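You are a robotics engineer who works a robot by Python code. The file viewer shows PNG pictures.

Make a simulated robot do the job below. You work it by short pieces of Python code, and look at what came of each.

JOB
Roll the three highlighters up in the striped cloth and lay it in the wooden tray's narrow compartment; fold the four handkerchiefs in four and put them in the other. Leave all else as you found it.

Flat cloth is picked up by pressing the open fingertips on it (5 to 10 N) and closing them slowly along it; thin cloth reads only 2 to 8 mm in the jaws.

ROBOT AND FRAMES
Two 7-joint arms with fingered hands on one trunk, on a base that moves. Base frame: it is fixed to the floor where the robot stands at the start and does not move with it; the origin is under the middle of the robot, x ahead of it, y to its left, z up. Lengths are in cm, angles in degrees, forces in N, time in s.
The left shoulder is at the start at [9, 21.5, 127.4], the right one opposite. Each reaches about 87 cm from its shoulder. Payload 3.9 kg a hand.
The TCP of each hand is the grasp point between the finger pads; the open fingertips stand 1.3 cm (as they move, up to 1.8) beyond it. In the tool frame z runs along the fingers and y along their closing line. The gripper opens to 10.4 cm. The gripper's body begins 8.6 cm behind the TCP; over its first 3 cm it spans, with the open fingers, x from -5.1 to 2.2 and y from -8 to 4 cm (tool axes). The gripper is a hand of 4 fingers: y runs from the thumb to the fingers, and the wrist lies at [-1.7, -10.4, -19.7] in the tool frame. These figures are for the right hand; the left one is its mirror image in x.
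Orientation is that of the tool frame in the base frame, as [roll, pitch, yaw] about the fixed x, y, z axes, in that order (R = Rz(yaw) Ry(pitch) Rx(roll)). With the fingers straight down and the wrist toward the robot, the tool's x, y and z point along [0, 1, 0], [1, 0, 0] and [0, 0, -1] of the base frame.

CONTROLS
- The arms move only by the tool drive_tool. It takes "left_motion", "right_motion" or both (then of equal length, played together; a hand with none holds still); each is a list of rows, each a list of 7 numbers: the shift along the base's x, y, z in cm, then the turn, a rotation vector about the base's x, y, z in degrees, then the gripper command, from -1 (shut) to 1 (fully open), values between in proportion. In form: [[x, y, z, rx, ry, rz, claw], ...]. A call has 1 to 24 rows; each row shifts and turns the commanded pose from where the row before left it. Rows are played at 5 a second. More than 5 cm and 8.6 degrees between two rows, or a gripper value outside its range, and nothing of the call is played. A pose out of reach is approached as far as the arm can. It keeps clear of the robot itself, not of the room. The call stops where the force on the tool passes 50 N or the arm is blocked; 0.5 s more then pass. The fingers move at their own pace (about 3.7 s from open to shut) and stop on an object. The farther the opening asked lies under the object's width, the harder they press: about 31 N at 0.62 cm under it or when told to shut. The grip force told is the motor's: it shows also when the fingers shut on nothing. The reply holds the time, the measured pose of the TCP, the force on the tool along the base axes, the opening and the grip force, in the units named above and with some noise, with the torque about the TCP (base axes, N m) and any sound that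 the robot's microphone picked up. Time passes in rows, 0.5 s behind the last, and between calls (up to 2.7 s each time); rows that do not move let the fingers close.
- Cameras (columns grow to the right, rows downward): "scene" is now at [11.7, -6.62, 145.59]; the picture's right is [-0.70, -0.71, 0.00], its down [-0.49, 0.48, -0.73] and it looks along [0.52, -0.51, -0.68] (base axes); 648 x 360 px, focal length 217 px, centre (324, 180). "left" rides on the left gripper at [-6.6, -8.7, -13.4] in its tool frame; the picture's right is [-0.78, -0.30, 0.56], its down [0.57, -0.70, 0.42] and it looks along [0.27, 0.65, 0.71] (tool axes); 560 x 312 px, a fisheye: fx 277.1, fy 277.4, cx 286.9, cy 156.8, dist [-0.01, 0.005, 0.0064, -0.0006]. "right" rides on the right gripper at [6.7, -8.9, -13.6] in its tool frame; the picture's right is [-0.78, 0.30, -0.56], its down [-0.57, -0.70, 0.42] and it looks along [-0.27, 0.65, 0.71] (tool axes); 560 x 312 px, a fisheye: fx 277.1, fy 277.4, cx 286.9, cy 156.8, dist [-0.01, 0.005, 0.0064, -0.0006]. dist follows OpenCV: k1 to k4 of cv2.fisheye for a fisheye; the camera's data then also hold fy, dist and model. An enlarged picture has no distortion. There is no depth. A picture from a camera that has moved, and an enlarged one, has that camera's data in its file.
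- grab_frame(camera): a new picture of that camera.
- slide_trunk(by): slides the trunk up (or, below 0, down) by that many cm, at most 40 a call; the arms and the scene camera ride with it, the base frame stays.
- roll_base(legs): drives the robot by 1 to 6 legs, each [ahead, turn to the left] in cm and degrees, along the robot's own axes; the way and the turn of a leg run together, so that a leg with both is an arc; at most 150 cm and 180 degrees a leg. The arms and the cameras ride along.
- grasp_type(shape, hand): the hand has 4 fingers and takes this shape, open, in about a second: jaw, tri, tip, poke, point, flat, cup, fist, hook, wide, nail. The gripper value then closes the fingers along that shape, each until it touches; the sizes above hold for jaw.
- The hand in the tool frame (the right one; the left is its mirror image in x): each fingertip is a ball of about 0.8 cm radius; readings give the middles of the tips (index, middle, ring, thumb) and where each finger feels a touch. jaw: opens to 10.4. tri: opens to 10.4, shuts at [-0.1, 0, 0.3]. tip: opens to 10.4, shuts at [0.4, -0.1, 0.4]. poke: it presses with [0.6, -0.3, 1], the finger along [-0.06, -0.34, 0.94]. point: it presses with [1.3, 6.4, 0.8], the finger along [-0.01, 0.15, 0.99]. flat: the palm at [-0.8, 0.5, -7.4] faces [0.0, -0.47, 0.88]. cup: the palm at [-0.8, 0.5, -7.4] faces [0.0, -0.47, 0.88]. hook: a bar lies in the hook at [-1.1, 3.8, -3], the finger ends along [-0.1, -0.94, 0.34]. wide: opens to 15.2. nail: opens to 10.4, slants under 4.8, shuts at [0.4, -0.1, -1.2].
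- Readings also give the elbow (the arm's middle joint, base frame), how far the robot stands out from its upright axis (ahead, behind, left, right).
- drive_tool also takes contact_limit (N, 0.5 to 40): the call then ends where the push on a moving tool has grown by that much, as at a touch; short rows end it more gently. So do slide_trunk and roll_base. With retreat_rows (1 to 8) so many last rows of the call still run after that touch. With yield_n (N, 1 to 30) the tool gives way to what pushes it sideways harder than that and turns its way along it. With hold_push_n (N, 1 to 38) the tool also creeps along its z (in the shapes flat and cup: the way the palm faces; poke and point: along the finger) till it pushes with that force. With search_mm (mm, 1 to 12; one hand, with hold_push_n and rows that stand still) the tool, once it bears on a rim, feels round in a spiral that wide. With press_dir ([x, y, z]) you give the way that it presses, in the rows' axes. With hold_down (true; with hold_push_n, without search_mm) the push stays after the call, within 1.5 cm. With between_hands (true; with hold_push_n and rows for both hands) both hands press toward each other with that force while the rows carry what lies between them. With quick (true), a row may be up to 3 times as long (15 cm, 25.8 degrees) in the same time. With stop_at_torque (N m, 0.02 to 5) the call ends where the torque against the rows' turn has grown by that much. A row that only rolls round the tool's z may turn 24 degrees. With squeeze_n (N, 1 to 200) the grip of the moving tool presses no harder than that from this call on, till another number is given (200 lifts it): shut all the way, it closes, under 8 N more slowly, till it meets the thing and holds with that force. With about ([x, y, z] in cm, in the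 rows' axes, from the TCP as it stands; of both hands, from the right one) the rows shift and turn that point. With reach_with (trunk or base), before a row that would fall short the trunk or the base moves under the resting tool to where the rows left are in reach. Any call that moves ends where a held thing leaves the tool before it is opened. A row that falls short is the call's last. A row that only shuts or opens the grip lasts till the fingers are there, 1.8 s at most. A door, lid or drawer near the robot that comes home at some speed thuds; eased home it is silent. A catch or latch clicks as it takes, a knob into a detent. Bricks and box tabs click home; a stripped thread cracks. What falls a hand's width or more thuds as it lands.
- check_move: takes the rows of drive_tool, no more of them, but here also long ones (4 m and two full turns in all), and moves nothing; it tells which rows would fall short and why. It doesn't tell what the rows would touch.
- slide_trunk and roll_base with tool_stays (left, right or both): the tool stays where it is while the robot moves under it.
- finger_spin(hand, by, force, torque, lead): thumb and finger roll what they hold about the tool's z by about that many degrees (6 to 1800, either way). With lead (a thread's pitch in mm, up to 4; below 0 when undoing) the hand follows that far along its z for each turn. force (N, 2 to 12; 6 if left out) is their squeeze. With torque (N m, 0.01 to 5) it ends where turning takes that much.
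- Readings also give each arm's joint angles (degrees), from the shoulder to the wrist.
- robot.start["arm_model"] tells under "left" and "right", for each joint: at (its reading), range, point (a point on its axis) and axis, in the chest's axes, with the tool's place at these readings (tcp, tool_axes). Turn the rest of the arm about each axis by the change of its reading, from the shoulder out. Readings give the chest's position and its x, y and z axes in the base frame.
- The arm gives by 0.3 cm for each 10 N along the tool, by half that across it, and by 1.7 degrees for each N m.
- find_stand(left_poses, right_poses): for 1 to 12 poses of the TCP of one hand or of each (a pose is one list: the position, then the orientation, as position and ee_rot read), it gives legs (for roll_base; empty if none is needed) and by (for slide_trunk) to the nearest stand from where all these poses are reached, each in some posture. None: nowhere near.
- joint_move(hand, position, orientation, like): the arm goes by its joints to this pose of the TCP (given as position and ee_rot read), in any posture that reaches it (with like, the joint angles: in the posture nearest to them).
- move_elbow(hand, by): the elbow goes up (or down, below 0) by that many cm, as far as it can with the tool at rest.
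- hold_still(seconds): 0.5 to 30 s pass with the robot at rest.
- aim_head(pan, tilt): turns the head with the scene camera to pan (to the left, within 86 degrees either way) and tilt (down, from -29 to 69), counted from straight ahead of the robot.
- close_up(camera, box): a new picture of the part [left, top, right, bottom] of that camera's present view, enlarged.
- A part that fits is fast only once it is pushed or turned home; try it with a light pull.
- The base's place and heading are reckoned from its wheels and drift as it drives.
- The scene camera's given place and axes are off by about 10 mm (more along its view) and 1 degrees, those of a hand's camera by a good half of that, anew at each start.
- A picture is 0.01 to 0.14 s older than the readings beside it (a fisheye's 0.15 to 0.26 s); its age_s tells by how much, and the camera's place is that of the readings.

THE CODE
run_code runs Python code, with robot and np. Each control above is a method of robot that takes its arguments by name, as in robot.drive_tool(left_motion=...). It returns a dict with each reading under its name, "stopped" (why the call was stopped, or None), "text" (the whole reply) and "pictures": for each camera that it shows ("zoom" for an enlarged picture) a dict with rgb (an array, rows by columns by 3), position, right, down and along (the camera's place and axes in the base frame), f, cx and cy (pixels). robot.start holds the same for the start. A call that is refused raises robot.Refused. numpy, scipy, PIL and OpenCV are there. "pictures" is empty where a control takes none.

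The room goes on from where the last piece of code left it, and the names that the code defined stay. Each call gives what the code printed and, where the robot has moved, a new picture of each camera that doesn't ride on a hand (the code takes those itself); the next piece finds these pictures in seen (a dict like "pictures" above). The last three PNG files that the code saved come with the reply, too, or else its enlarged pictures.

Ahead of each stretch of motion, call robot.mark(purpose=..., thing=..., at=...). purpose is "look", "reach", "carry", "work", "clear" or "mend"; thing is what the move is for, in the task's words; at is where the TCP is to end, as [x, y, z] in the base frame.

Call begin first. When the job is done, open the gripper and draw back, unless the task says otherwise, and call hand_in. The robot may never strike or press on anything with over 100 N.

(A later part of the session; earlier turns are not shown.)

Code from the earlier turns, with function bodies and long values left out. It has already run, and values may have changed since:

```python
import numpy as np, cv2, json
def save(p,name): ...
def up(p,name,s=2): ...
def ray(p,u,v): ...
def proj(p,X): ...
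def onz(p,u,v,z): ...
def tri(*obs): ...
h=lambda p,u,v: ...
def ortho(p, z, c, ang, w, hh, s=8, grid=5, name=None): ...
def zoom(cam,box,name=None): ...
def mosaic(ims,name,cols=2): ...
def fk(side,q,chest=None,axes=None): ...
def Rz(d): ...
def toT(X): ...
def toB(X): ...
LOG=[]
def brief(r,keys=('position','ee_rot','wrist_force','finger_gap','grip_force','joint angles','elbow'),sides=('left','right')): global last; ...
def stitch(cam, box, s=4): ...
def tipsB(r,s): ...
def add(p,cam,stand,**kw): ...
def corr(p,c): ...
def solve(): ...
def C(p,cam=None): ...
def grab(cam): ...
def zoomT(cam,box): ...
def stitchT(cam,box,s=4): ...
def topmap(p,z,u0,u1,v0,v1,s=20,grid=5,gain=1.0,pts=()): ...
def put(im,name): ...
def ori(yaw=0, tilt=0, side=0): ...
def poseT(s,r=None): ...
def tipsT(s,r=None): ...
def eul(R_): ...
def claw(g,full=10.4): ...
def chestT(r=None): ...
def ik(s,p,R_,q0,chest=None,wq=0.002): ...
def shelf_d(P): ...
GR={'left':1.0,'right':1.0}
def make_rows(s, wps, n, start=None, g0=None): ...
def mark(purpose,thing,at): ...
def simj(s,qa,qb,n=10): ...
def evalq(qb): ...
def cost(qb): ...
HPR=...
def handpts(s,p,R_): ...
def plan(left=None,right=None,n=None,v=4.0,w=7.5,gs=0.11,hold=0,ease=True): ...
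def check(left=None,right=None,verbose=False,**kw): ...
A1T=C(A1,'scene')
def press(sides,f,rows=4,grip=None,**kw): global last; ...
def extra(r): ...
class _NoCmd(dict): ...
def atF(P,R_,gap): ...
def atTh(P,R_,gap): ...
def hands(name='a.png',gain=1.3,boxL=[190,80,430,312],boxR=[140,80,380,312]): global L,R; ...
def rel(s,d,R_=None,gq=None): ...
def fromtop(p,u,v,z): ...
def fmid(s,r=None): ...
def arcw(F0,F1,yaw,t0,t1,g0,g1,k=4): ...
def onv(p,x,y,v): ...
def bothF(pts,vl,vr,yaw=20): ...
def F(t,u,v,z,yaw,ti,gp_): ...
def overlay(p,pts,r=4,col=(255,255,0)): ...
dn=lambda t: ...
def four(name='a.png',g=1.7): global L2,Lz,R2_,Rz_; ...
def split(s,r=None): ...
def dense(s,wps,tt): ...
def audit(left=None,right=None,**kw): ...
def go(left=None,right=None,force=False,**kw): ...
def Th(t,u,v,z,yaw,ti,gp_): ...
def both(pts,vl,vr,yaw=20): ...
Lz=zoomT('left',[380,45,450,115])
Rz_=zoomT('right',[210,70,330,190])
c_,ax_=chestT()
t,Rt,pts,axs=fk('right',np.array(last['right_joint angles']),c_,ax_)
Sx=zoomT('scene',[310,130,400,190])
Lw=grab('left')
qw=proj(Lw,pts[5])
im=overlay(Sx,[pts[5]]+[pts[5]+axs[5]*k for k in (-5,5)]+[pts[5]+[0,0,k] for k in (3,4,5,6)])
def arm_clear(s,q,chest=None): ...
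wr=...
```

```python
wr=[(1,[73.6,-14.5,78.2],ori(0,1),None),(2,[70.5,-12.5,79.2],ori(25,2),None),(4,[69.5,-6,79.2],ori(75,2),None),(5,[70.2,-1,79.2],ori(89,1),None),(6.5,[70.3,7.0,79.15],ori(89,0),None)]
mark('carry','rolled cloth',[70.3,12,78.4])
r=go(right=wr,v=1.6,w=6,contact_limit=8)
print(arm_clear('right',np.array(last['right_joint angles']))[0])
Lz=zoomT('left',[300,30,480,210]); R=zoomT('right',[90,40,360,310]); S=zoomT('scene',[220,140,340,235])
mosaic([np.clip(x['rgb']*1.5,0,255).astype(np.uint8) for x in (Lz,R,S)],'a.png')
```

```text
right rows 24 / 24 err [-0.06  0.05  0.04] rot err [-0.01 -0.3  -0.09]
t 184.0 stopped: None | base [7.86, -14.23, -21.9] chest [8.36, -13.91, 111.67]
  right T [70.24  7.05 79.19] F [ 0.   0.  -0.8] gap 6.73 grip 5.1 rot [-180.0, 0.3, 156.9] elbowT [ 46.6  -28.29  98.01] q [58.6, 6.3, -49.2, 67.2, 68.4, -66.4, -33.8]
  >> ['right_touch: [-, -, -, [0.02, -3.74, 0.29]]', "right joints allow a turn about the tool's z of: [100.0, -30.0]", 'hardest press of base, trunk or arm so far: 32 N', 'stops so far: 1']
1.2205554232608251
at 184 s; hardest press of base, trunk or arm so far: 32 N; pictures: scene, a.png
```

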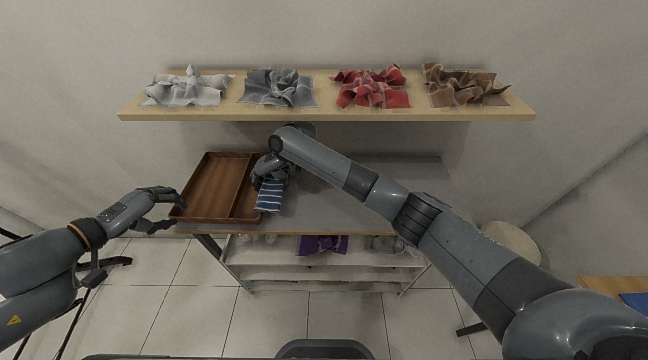

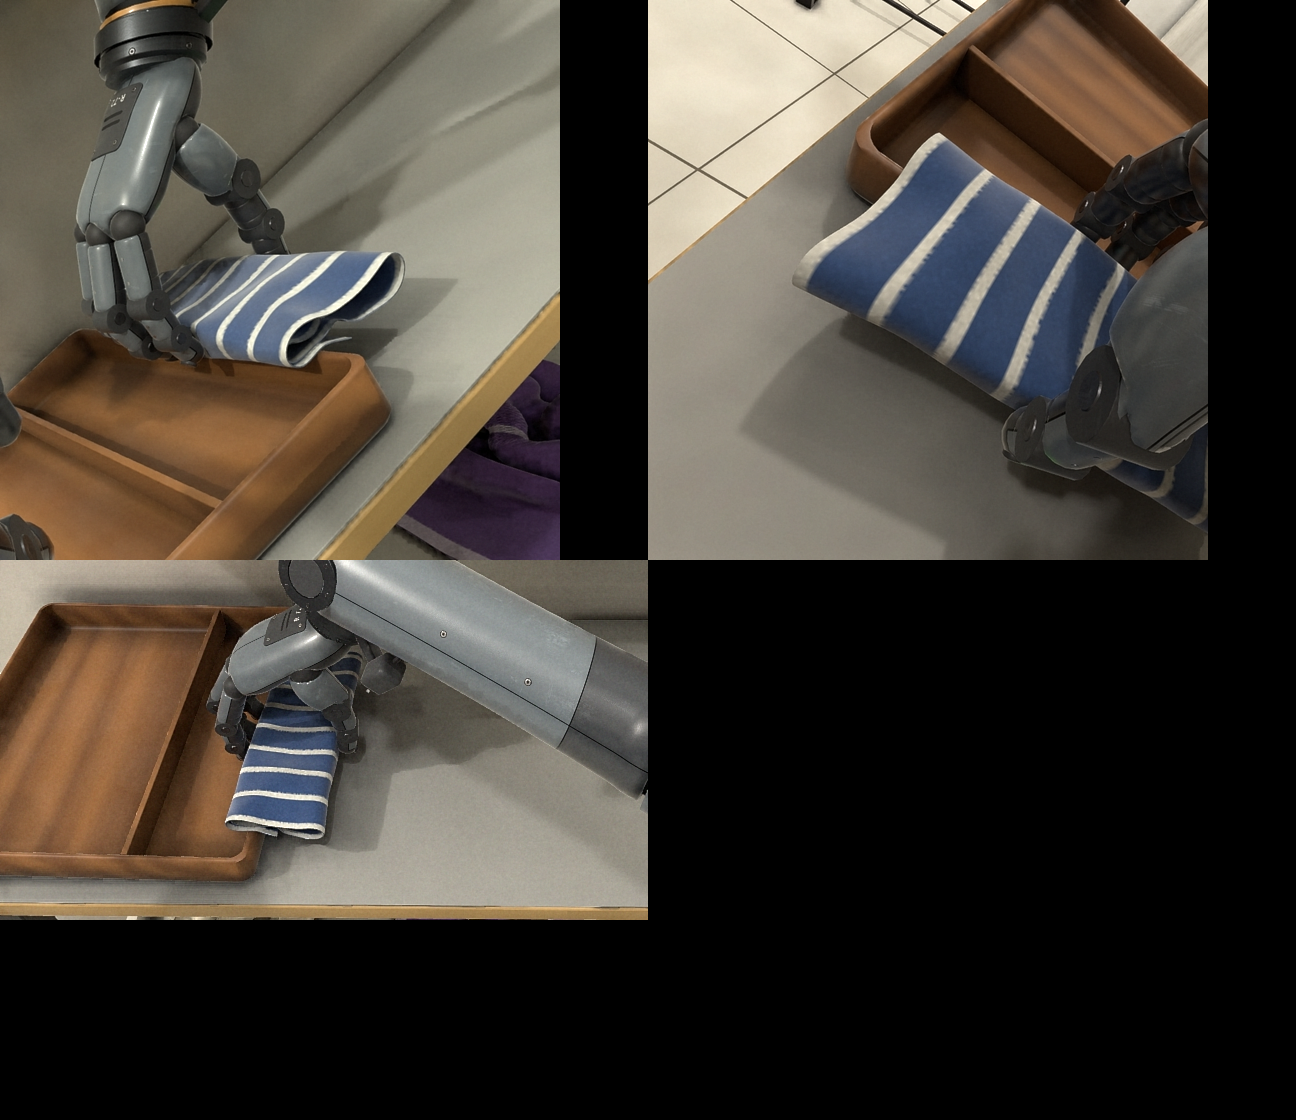

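```python
wr=[(1,[70.4,9.2,78.85],ori(89,-4),None),(2,[70.4,11.55,78.6],ori(89,-8),None)]
check(right=wr,v=.8)
m=audit(right=wr,v=.8); print(m)
r=go(right=wr,v=.8,contact_limit=4)
print(arm_clear('right',np.array(last['right_joint angles']))[0])
Lz=zoomT('left',[320,70,460,210]); R=zoomT('right',[90,40,360,310]); S=zoomT('scene',[220,160,328,230])
mosaic([np.clip(x['rgb']*1.5,0,255).astype(np.uint8) for x in (Lz,R,S)],'a.png')
```

```text
rows 7
every row is in reach
right shelf clearance arm 0.9 hand 1.5; lowest body z 84.2; ikerr 0.00 q [ 71.  -7. -52.  45.  69. -67. -35.] elbow [ 46.53 -20.34 102.42] wrist [71.95  3.92 99.52]
['right arm-shelf 0.9']
AUDIT: ['right arm-shelf 0.9']
Traceback (most recent call last):
  File "code94", line 5, in <module>
    r=go(right=wr,v=.8,contact_limit=4)
  File "code74", line 26, in go
    if not force: raise RuntimeError('move not made')
                  ^^^^^^^^^^^^^^^^^^^^^^^^^^^^^^^^^^^
RuntimeError: move not made
at 184 s; hardest press of base, trunk or arm so far: 32 N; pictures: scene
```

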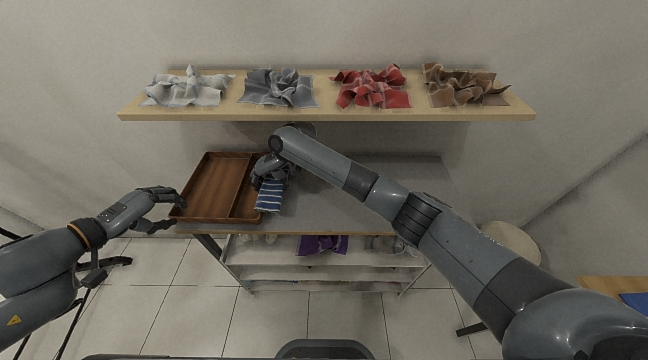

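```python
import inspect
print(poseT('right'), GR)
hands('h.png',1.0) if False else None
```

```text
(array([70.24,  7.05, 79.19]), array([[-1.  ,  0.02,  0.01],
       [ 0.02,  1.  , -0.  ],
       [-0.01, -0.  , -1.  ]])) {'left': -0.5, 'right': 0.11538461538461542}
at 184 s; hardest press of base, trunk or arm so far: 32 N; pictures: none, as the robot has not moved
```

```python
S=stitchT('scene',[150,150,400,330],4)
put(S['rgb'],'a.png')
R=grab('right'); L=grab('left')
mosaic([L['rgb'],R['rgb']],'b.png')
wr=[(1,[70.4,9.2,78.9],ori(89,-3),None),(2,[70.4,11.55,78.6],ori(89,-6),None)]
check(right=wr,verbose=True)
```

```text
rows 2
every row is in reach
    [70.24  7.05 79.19] [ 59.   6. -49.  67.  68. -66. -34.] e 0.0 cl 1.3 [ 47. -28.  98.]
    [70.4   9.3  78.89] [ 63.   1. -51.  58.  68. -66. -34.] e 0.0 cl 1.1 [ 47. -25. 100.]
    [70.4  11.55 78.6 ] [ 69.  -5. -52.  48.  69. -66. -35.] e 0.0 cl 1.1 [ 47. -21. 102.]
right shelf clearance arm 1.1 hand 1.8; lowest body z 84.2; ikerr 0.00 q [ 69.  -5. -52.  48.  69. -66. -35.] elbow [ 46.62 -21.22 101.76] wrist [71.94  3.19 99.24]
at 184 s; hardest press of base, trunk or arm so far: 32 N; pictures: scene, a.png, b.png
```

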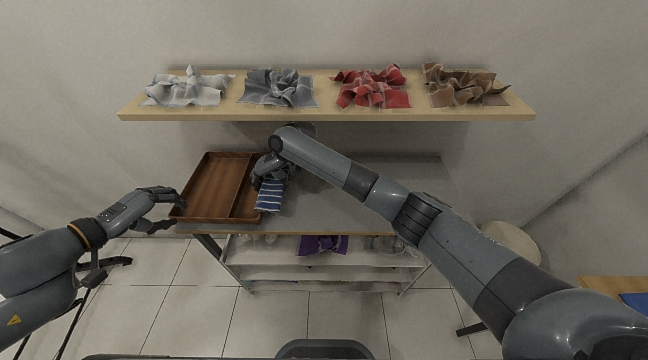

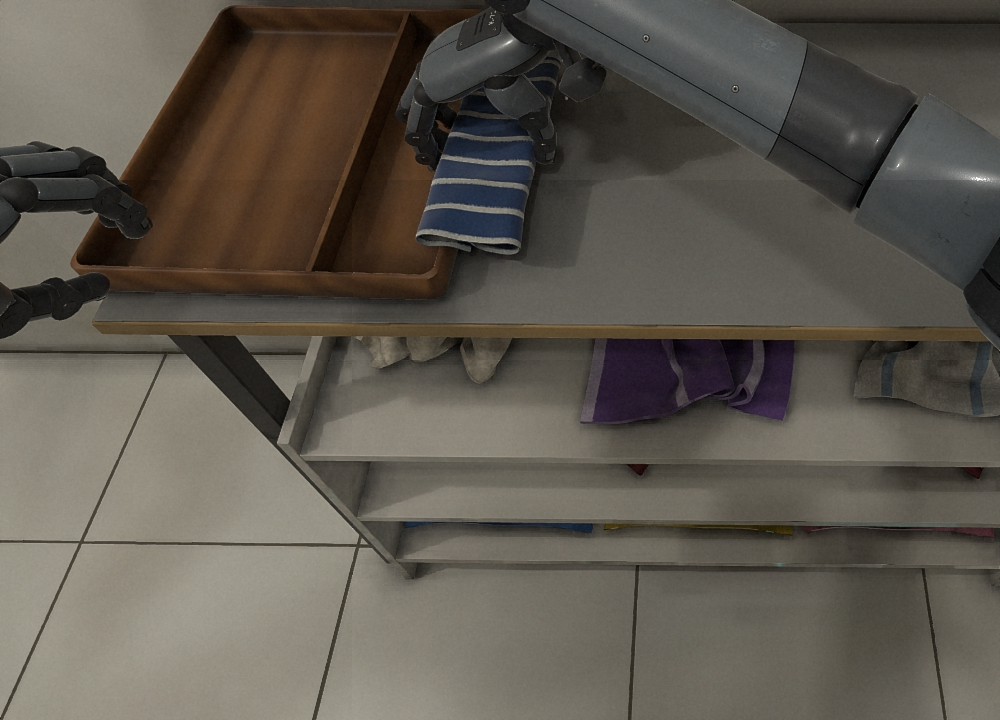

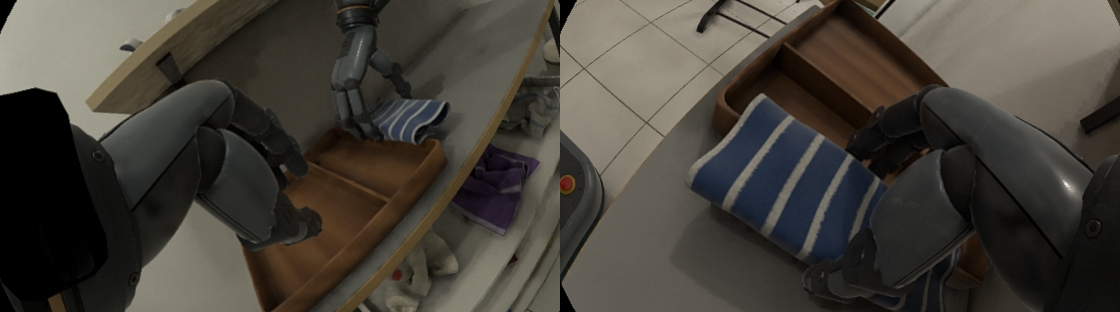

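```python
mark('carry','striped cloth roll into the narrow compartment',[70.4,11.55,78.6])
r=go(right=wr,n=4,contact_limit=4)
print(tipsT('right'))
S=stitchT('scene',[170,130,330,245],6)
put(S['rgb'],'a.png')
R=grab('right'); L=zoomT('left',[300,60,470,200])
mosaic([np.clip(L['rgb']*1.5,0,255).astype(np.uint8),cv2.resize(R['rgb'],None,fx=1.5,fy=1.5)],'b.png')
```

```text
right rows 4 / 4 err [-0.07 -0.02  0.1 ] rot err [ 0.    0.1  -0.19]
t 186.7 stopped: None | base [7.86, -14.23, -21.9] chest [8.29, -13.89, 111.77]
  right T [70.33 11.53 78.7 ] F [ 0.17 -0.15  2.3 ] gap 6.7 grip 5.5 rot [-174.0, -0.1, 156.8] elbowT [ 46.92 -21.59 102.2 ] q [69.6, -4.3, -54.1, 48.1, 71.6, -64.7, -34.2]
  >> ['right_touch: [-, -, -, [0.0, -3.72, 0.24]]', "right joints allow a turn about the tool's z of: [90.0, -10.0]", 'hardest press of base, trunk or arm so far: 32 N', 'stops so far: 1']
[[69.45 15.47 77.92]
 [71.48 15.32 77.85]
 [73.68 15.1  78.19]
 [70.13  6.99 78.83]]
at 187 s; hardest press of base, trunk or arm so far: 32 N; pictures: scene, a.png, b.png
```

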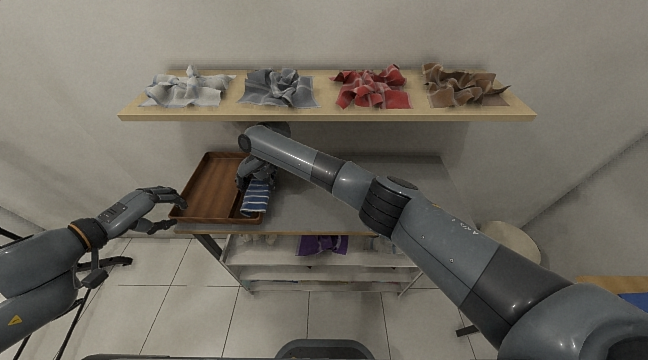

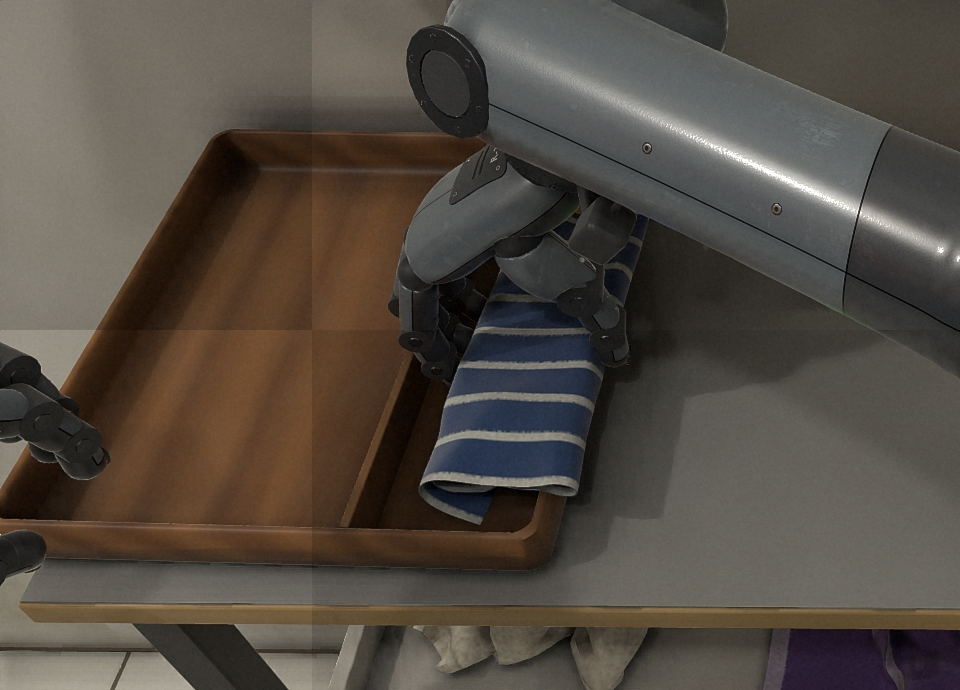

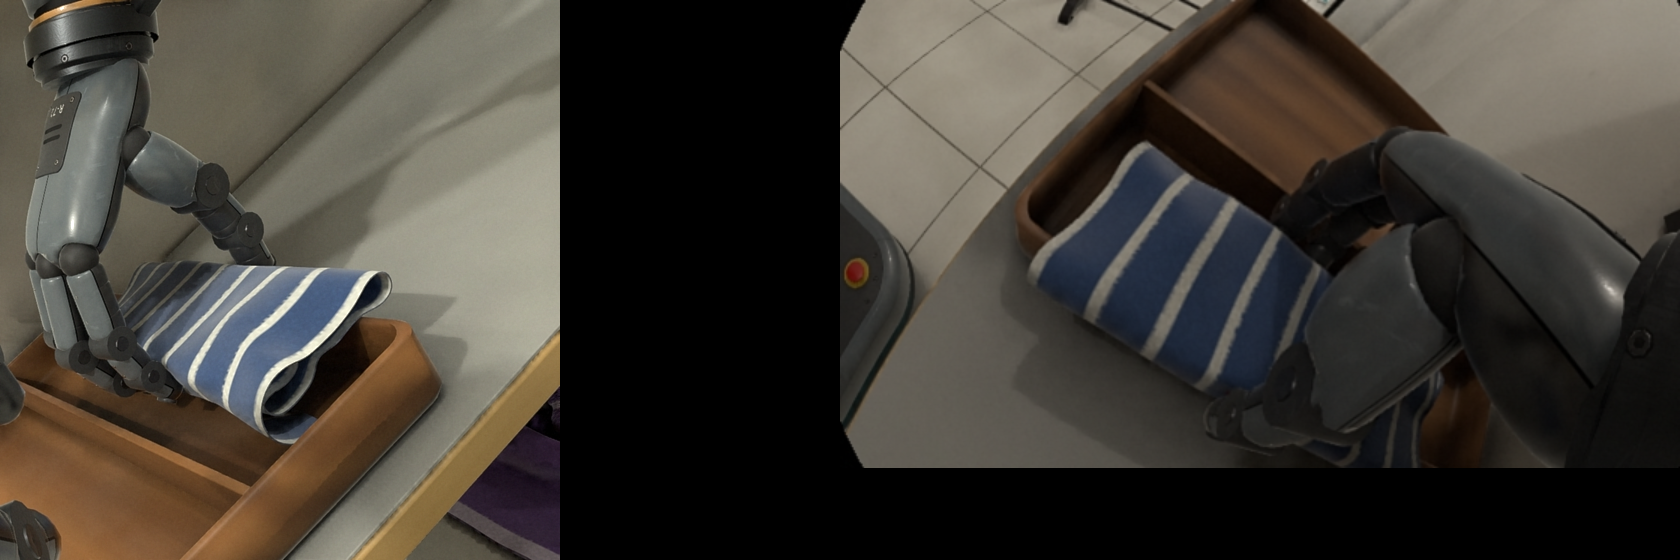

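```python
a=topmap(S,77.5,56,80,0,22,s=36,grid=2,gain=1.4)
R=zoomT('right',[100,0,420,312])
b=topmap(R,77.5,56,80,0,22,s=36,grid=2,gain=1.8)
mosaic([a,b],'a.png')
L=zoomT('left',[305,110,450,200]); put(np.clip(L['rgb']*1.5,0,255).astype(np.uint8),'b.png')
print(L['position'],L['rgb'].shape)
```

```text
[37.07 27.35 95.91] (560, 560, 3)
at 187 s; hardest press of base, trunk or arm so far: 32 N; pictures: a.png, b.png
```

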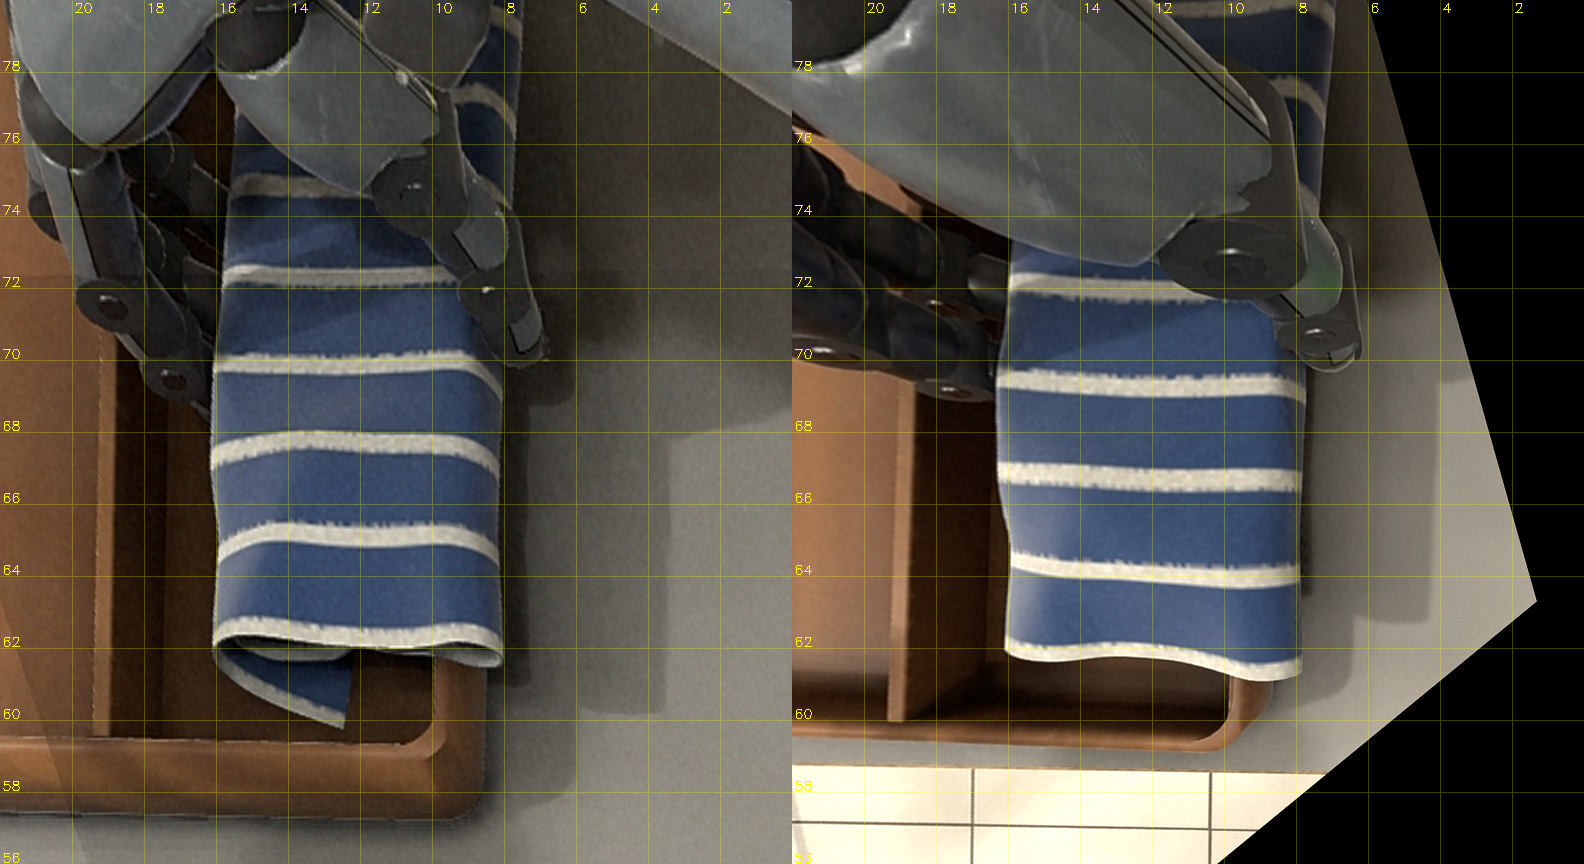

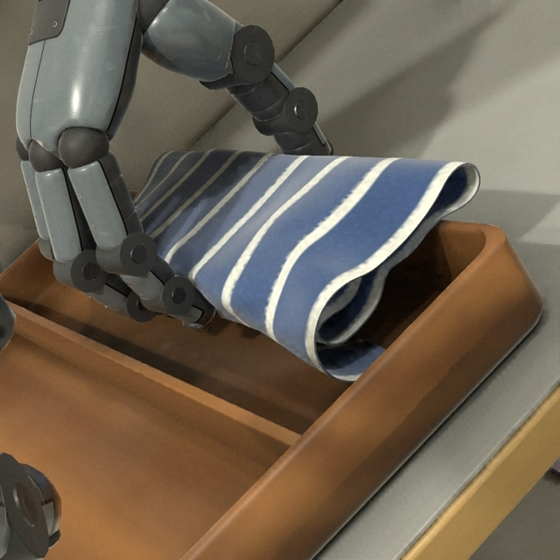

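```python
S=stitchT('scene',[150,130,330,245],6)
a=topmap(A1T,77.5,54,94,0,42,s=18,grid=2,gain=1.4)
b=topmap(S,77.5,54,94,0,42,s=18,grid=2,gain=1.4)
mosaic([a,b],'a.png')
a=topmap(A1T,74.3,54,94,0,42,s=18,grid=2,gain=1.4)
b=topmap(S,74.3,54,94,0,42,s=18,grid=2,gain=1.4)
mosaic([a,b],'b.png')
for l in LOG[-6:]: print(l['time'] if 'time' in l else '', l.get('right_force'), l.get('stopped'))
```

```text
None None
 None None
 None None
 None None
 None None
 None None
at 187 s; hardest press of base, trunk or arm so far: 32 N; pictures: a.png, b.png
```

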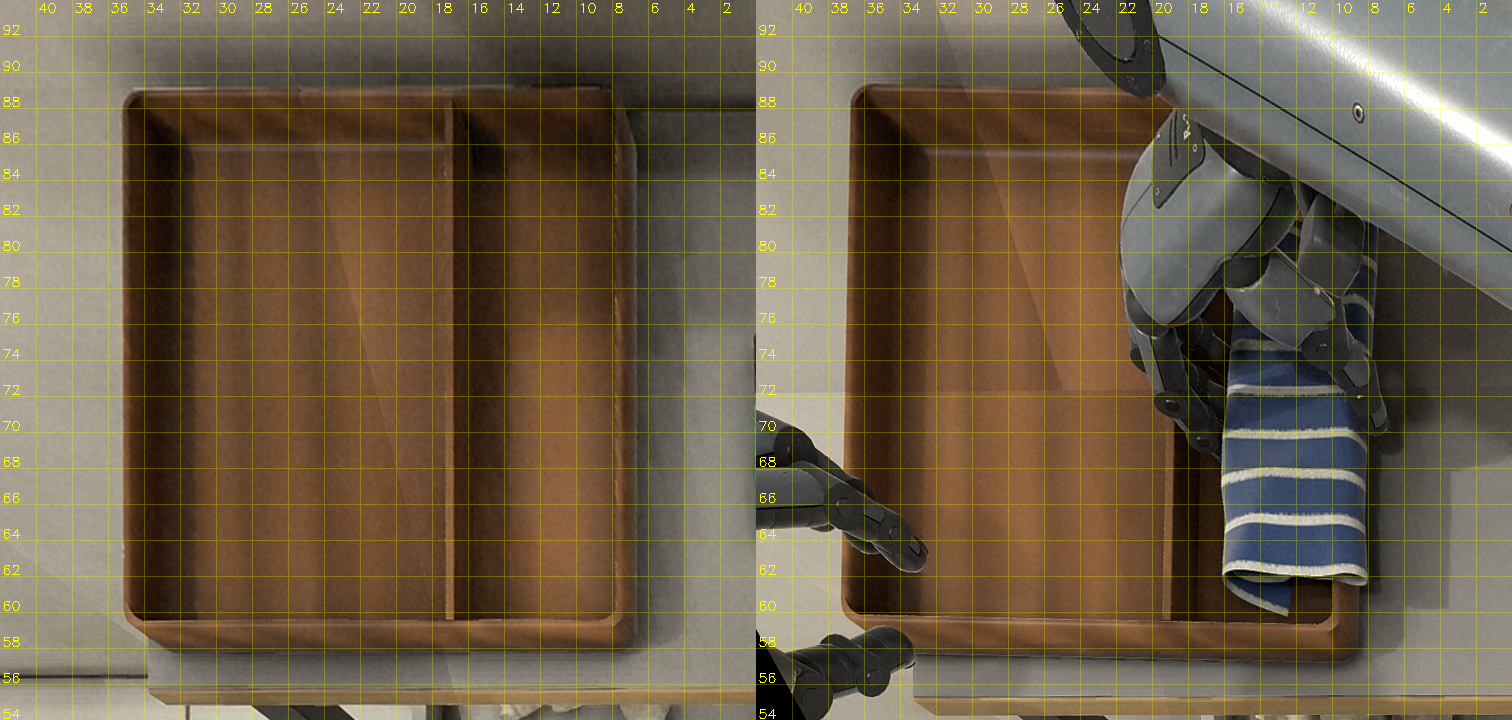

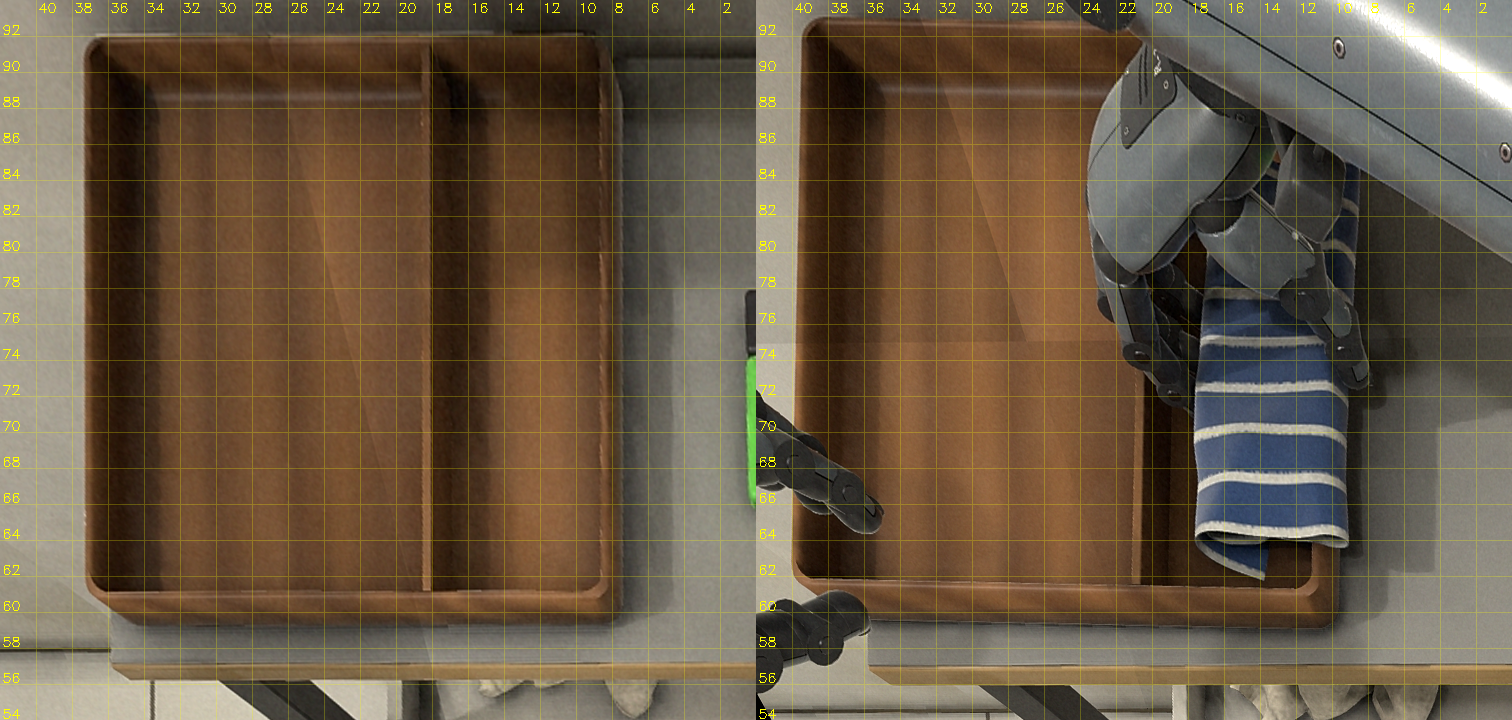

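```python
wr=[(1,[70.4,14.2,78.8],ori(90.5,-3),None)]
check(right=wr)
mark('carry','striped cloth roll into the narrow compartment',[70.4,14.2,78.8])
r=go(right=wr,n=3,contact_limit=4)
print(tipsT('right'))
S=stitchT('scene',[170,130,330,245],6)
a=topmap(S,77.5,56,90,2,24,s=26,grid=2,gain=1.4)
R=zoomT('right',[100,0,420,312])
b=topmap(R,77.5,56,90,2,24,s=26,grid=2,gain=1.8)
mosaic([a,b],'a.png')
L=zoomT('left',[290,100,450,200]); put(np.clip(L['rgb']*1.5,0,255).astype(np.uint8),'b.png')
```

```text
rows 1
every row is in reach
right shelf clearance arm 0.9 hand 1.7; lowest body z 84.1; ikerr 0.00 q [ 74. -10. -52.  37.  76. -62. -41.] elbow [ 45.95 -18.28 103.86] wrist [72.17  4.82 98.98]
AUDIT: ['right arm-shelf 0.9']
Traceback (most recent call last):
  File "code100", line 4, in <module>
    r=go(right=wr,n=3,contact_limit=4)
  File "code74", line 26, in go
    if not force: raise RuntimeError('move not made')
                  ^^^^^^^^^^^^^^^^^^^^^^^^^^^^^^^^^^^
RuntimeError: move not made
at 187 s; hardest press of base, trunk or arm so far: 32 N; pictures: scene
```

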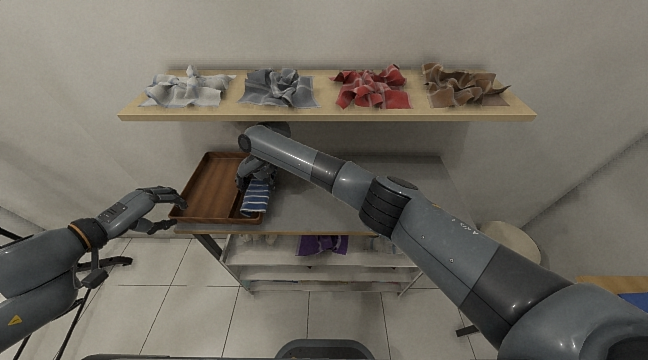

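```python
wr=[(1,[70.4,14.3,78.72],ori(90.5,-0.5),None)]
check(right=wr)
mark('carry','striped cloth roll into the narrow compartment',[70.4,14.3,78.72])
r=go(right=wr,n=3,contact_limit=4)
print(tipsT('right'), arm_clear('right',np.array(last['right_joint angles'])))
S=stitchT('scene',[170,130,330,245],6)
a=topmap(S,77.5,56,90,2,24,s=26,grid=2,gain=1.4)
R=zoomT('right',[100,0,420,312])
b=topmap(R,77.5,56,90,2,24,s=26,grid=2,gain=1.8)
mosaic([a,b],'a.png')
L=zoomT('left',[290,100,450,200]); put(np.clip(L['rgb']*1.5,0,255).astype(np.uint8),'b.png')
```

```text
rows 1
every row is in reach
right shelf clearance arm 1.0 hand 1.7; lowest body z 83.8; ikerr 0.00 q [ 72.  -9. -51.  40.  76. -61. -42.] elbow [ 46.15 -19.34 102.98] wrist [72.17  4.05 98.47]
right rows 3 / 3 err [-0.02 -0.5  -0.04] rot err [-1.1  -0.01 -0.19]
t 188.4 stopped: stopped in row 3 (right hand): the force on the tool changed by as much as was asked; the commanded pose now lies on the row's line, as far along as the tool got | base [7.86, -14.23, -21.9] chest [8.31, -13.91, 111.74]
  right T [70.38 13.8  78.68] F [0.18 0.61 0.9 ] gap 6.62 grip 5.2 rot [-178.4, 0.0, 158.3] elbowT [ 46.91 -20.31 103.72] q [73.8, -5.7, -58.6, 42.5, 82.0, -58.7, -39.0]
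  >> ['right_touch: [-, -, -, [0.03, -4.21, 0.76]]', "right joints allow a turn about the tool's z of: [90.0, 0.0]", 'hardest press of base, trunk or arm so far: 32 N', 'stops so far: 1', "stopped in row 3 (right hand): the force on the tool changed by as much as was asked; the commanded pose now lies on the row's line, as far along as the tool got"]
[[69.4  17.76 78.2 ]
 [71.43 17.67 78.13]
 [73.63 17.48 78.46]
 [70.29  9.26 78.46]] (1.2044705615270357, array([ 46.95, -20.27, 103.75]), array([72.12,  3.94, 98.69]))
at 189 s; hardest press of base, trunk or arm so far: 32 N; pictures: scene, a.png, b.png
```

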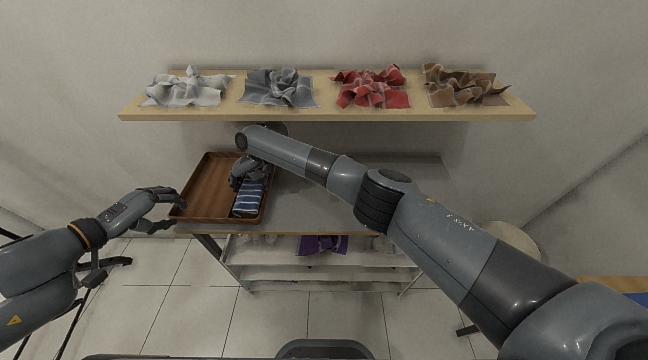

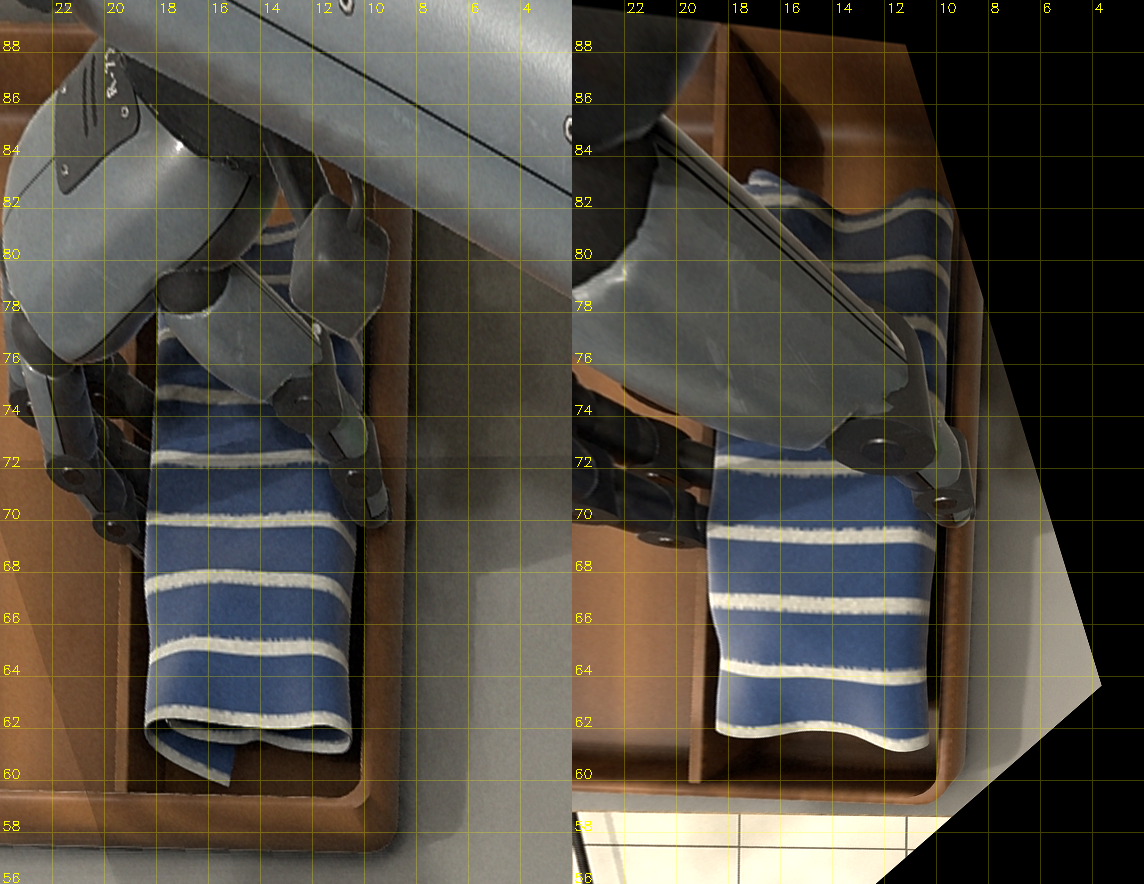

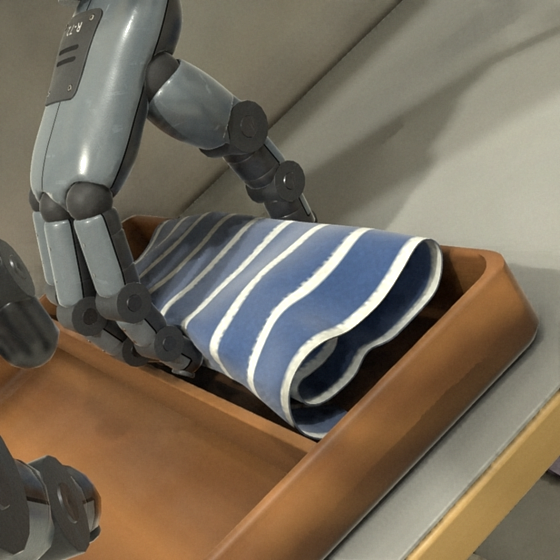

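```python
mark('clear','striped cloth roll',[70.4,13.6,78.85])
r=go(right=[(1,[70.4,13.6,78.85],ori(90.4,0),claw(8.3))],n=4,hold=1,force=True)
print(tipsT('right'), arm_clear('right',np.array(last['right_joint angles'])))
S=stitchT('scene',[170,130,330,245],6)
a=topmap(S,77.5,56,90,2,24,s=26,grid=2,gain=1.4)
R=zoomT('right',[100,0,420,312])
b=topmap(R,77.5,56,90,2,24,s=26,grid=2,gain=1.8)
mosaic([a,b],'a.png')
L=zoomT('left',[290,100,450,200]); put(np.clip(L['rgb']*1.5,0,255).astype(np.uint8),'b.png')
```

```text
right rows 5 / 5 err [ 0.06 -0.08 -0.08] rot err [ 0.3   0.   -0.09]
t 190.2 stopped: None | base [7.86, -14.23, -22.0] chest [8.33, -13.93, 111.73]
  right T [70.46 13.52 78.77] F [ 0.02 -0.32 -0.4 ] gap 8.36 grip 0.2 rot [179.7, 0.0, 158.3] elbowT [ 47.76 -21.9  104.3 ] q [75.0, -1.8, -64.6, 46.4, 89.4, -54.8, -38.6]
  >> ["right joints allow a turn about the tool's z of: [100.0, 0.0]", 'hardest press of base, trunk or arm so far: 32 N', 'stops so far: 1']
[[69.27 18.47 78.4 ]
 [71.52 18.4  78.46]
 [73.71 18.41 78.73]
 [70.58  8.45 78.54]] (1.351883219454681, array([ 47.81, -21.84, 104.31]), array([72.15,  3.03, 98.39]))
at 190 s; hardest press of base, trunk or arm so far: 32 N; pictures: scene, a.png, b.png
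```

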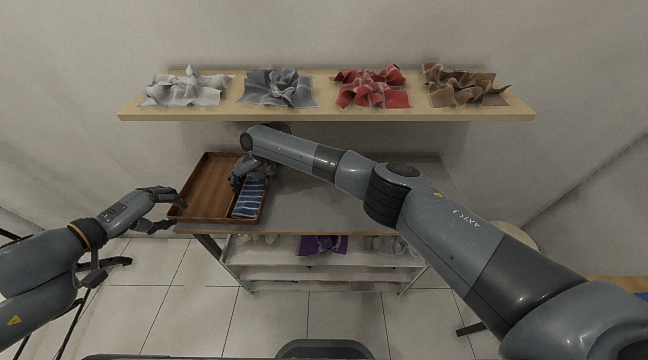

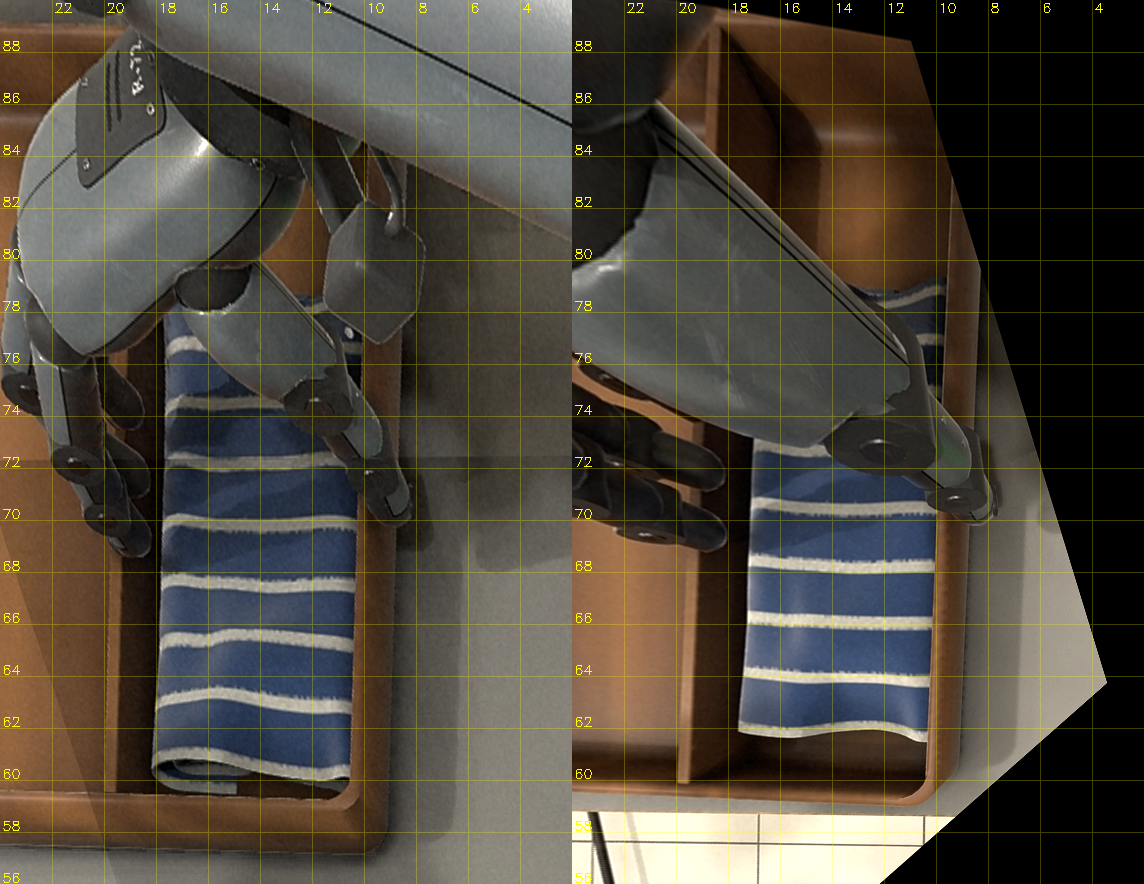

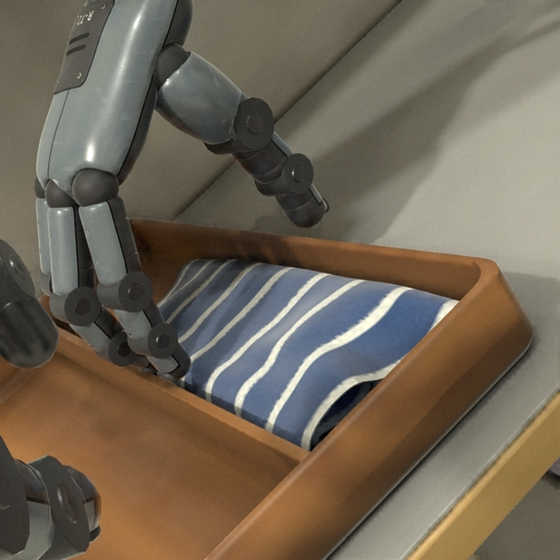

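```python
SH=stitchT('scene',[120,50,330,125],6); put(np.clip(SH['rgb']*1.2,0,255).astype(np.uint8),'a.png')
SH2=stitchT('scene',[320,50,530,125],6); put(np.clip(SH2['rgb']*1.3,0,255).astype(np.uint8),'b.png')
put(topmap(A1T,107.1,64,94,-58,40,s=14,grid=5,gain=1.3),'c.png')
print(SH['position'])
```

```text
[ 25.32 -10.18 132.65]
at 190 s; hardest press of base, trunk or arm so far: 32 N; pictures: a.png, b.png, c.png
```

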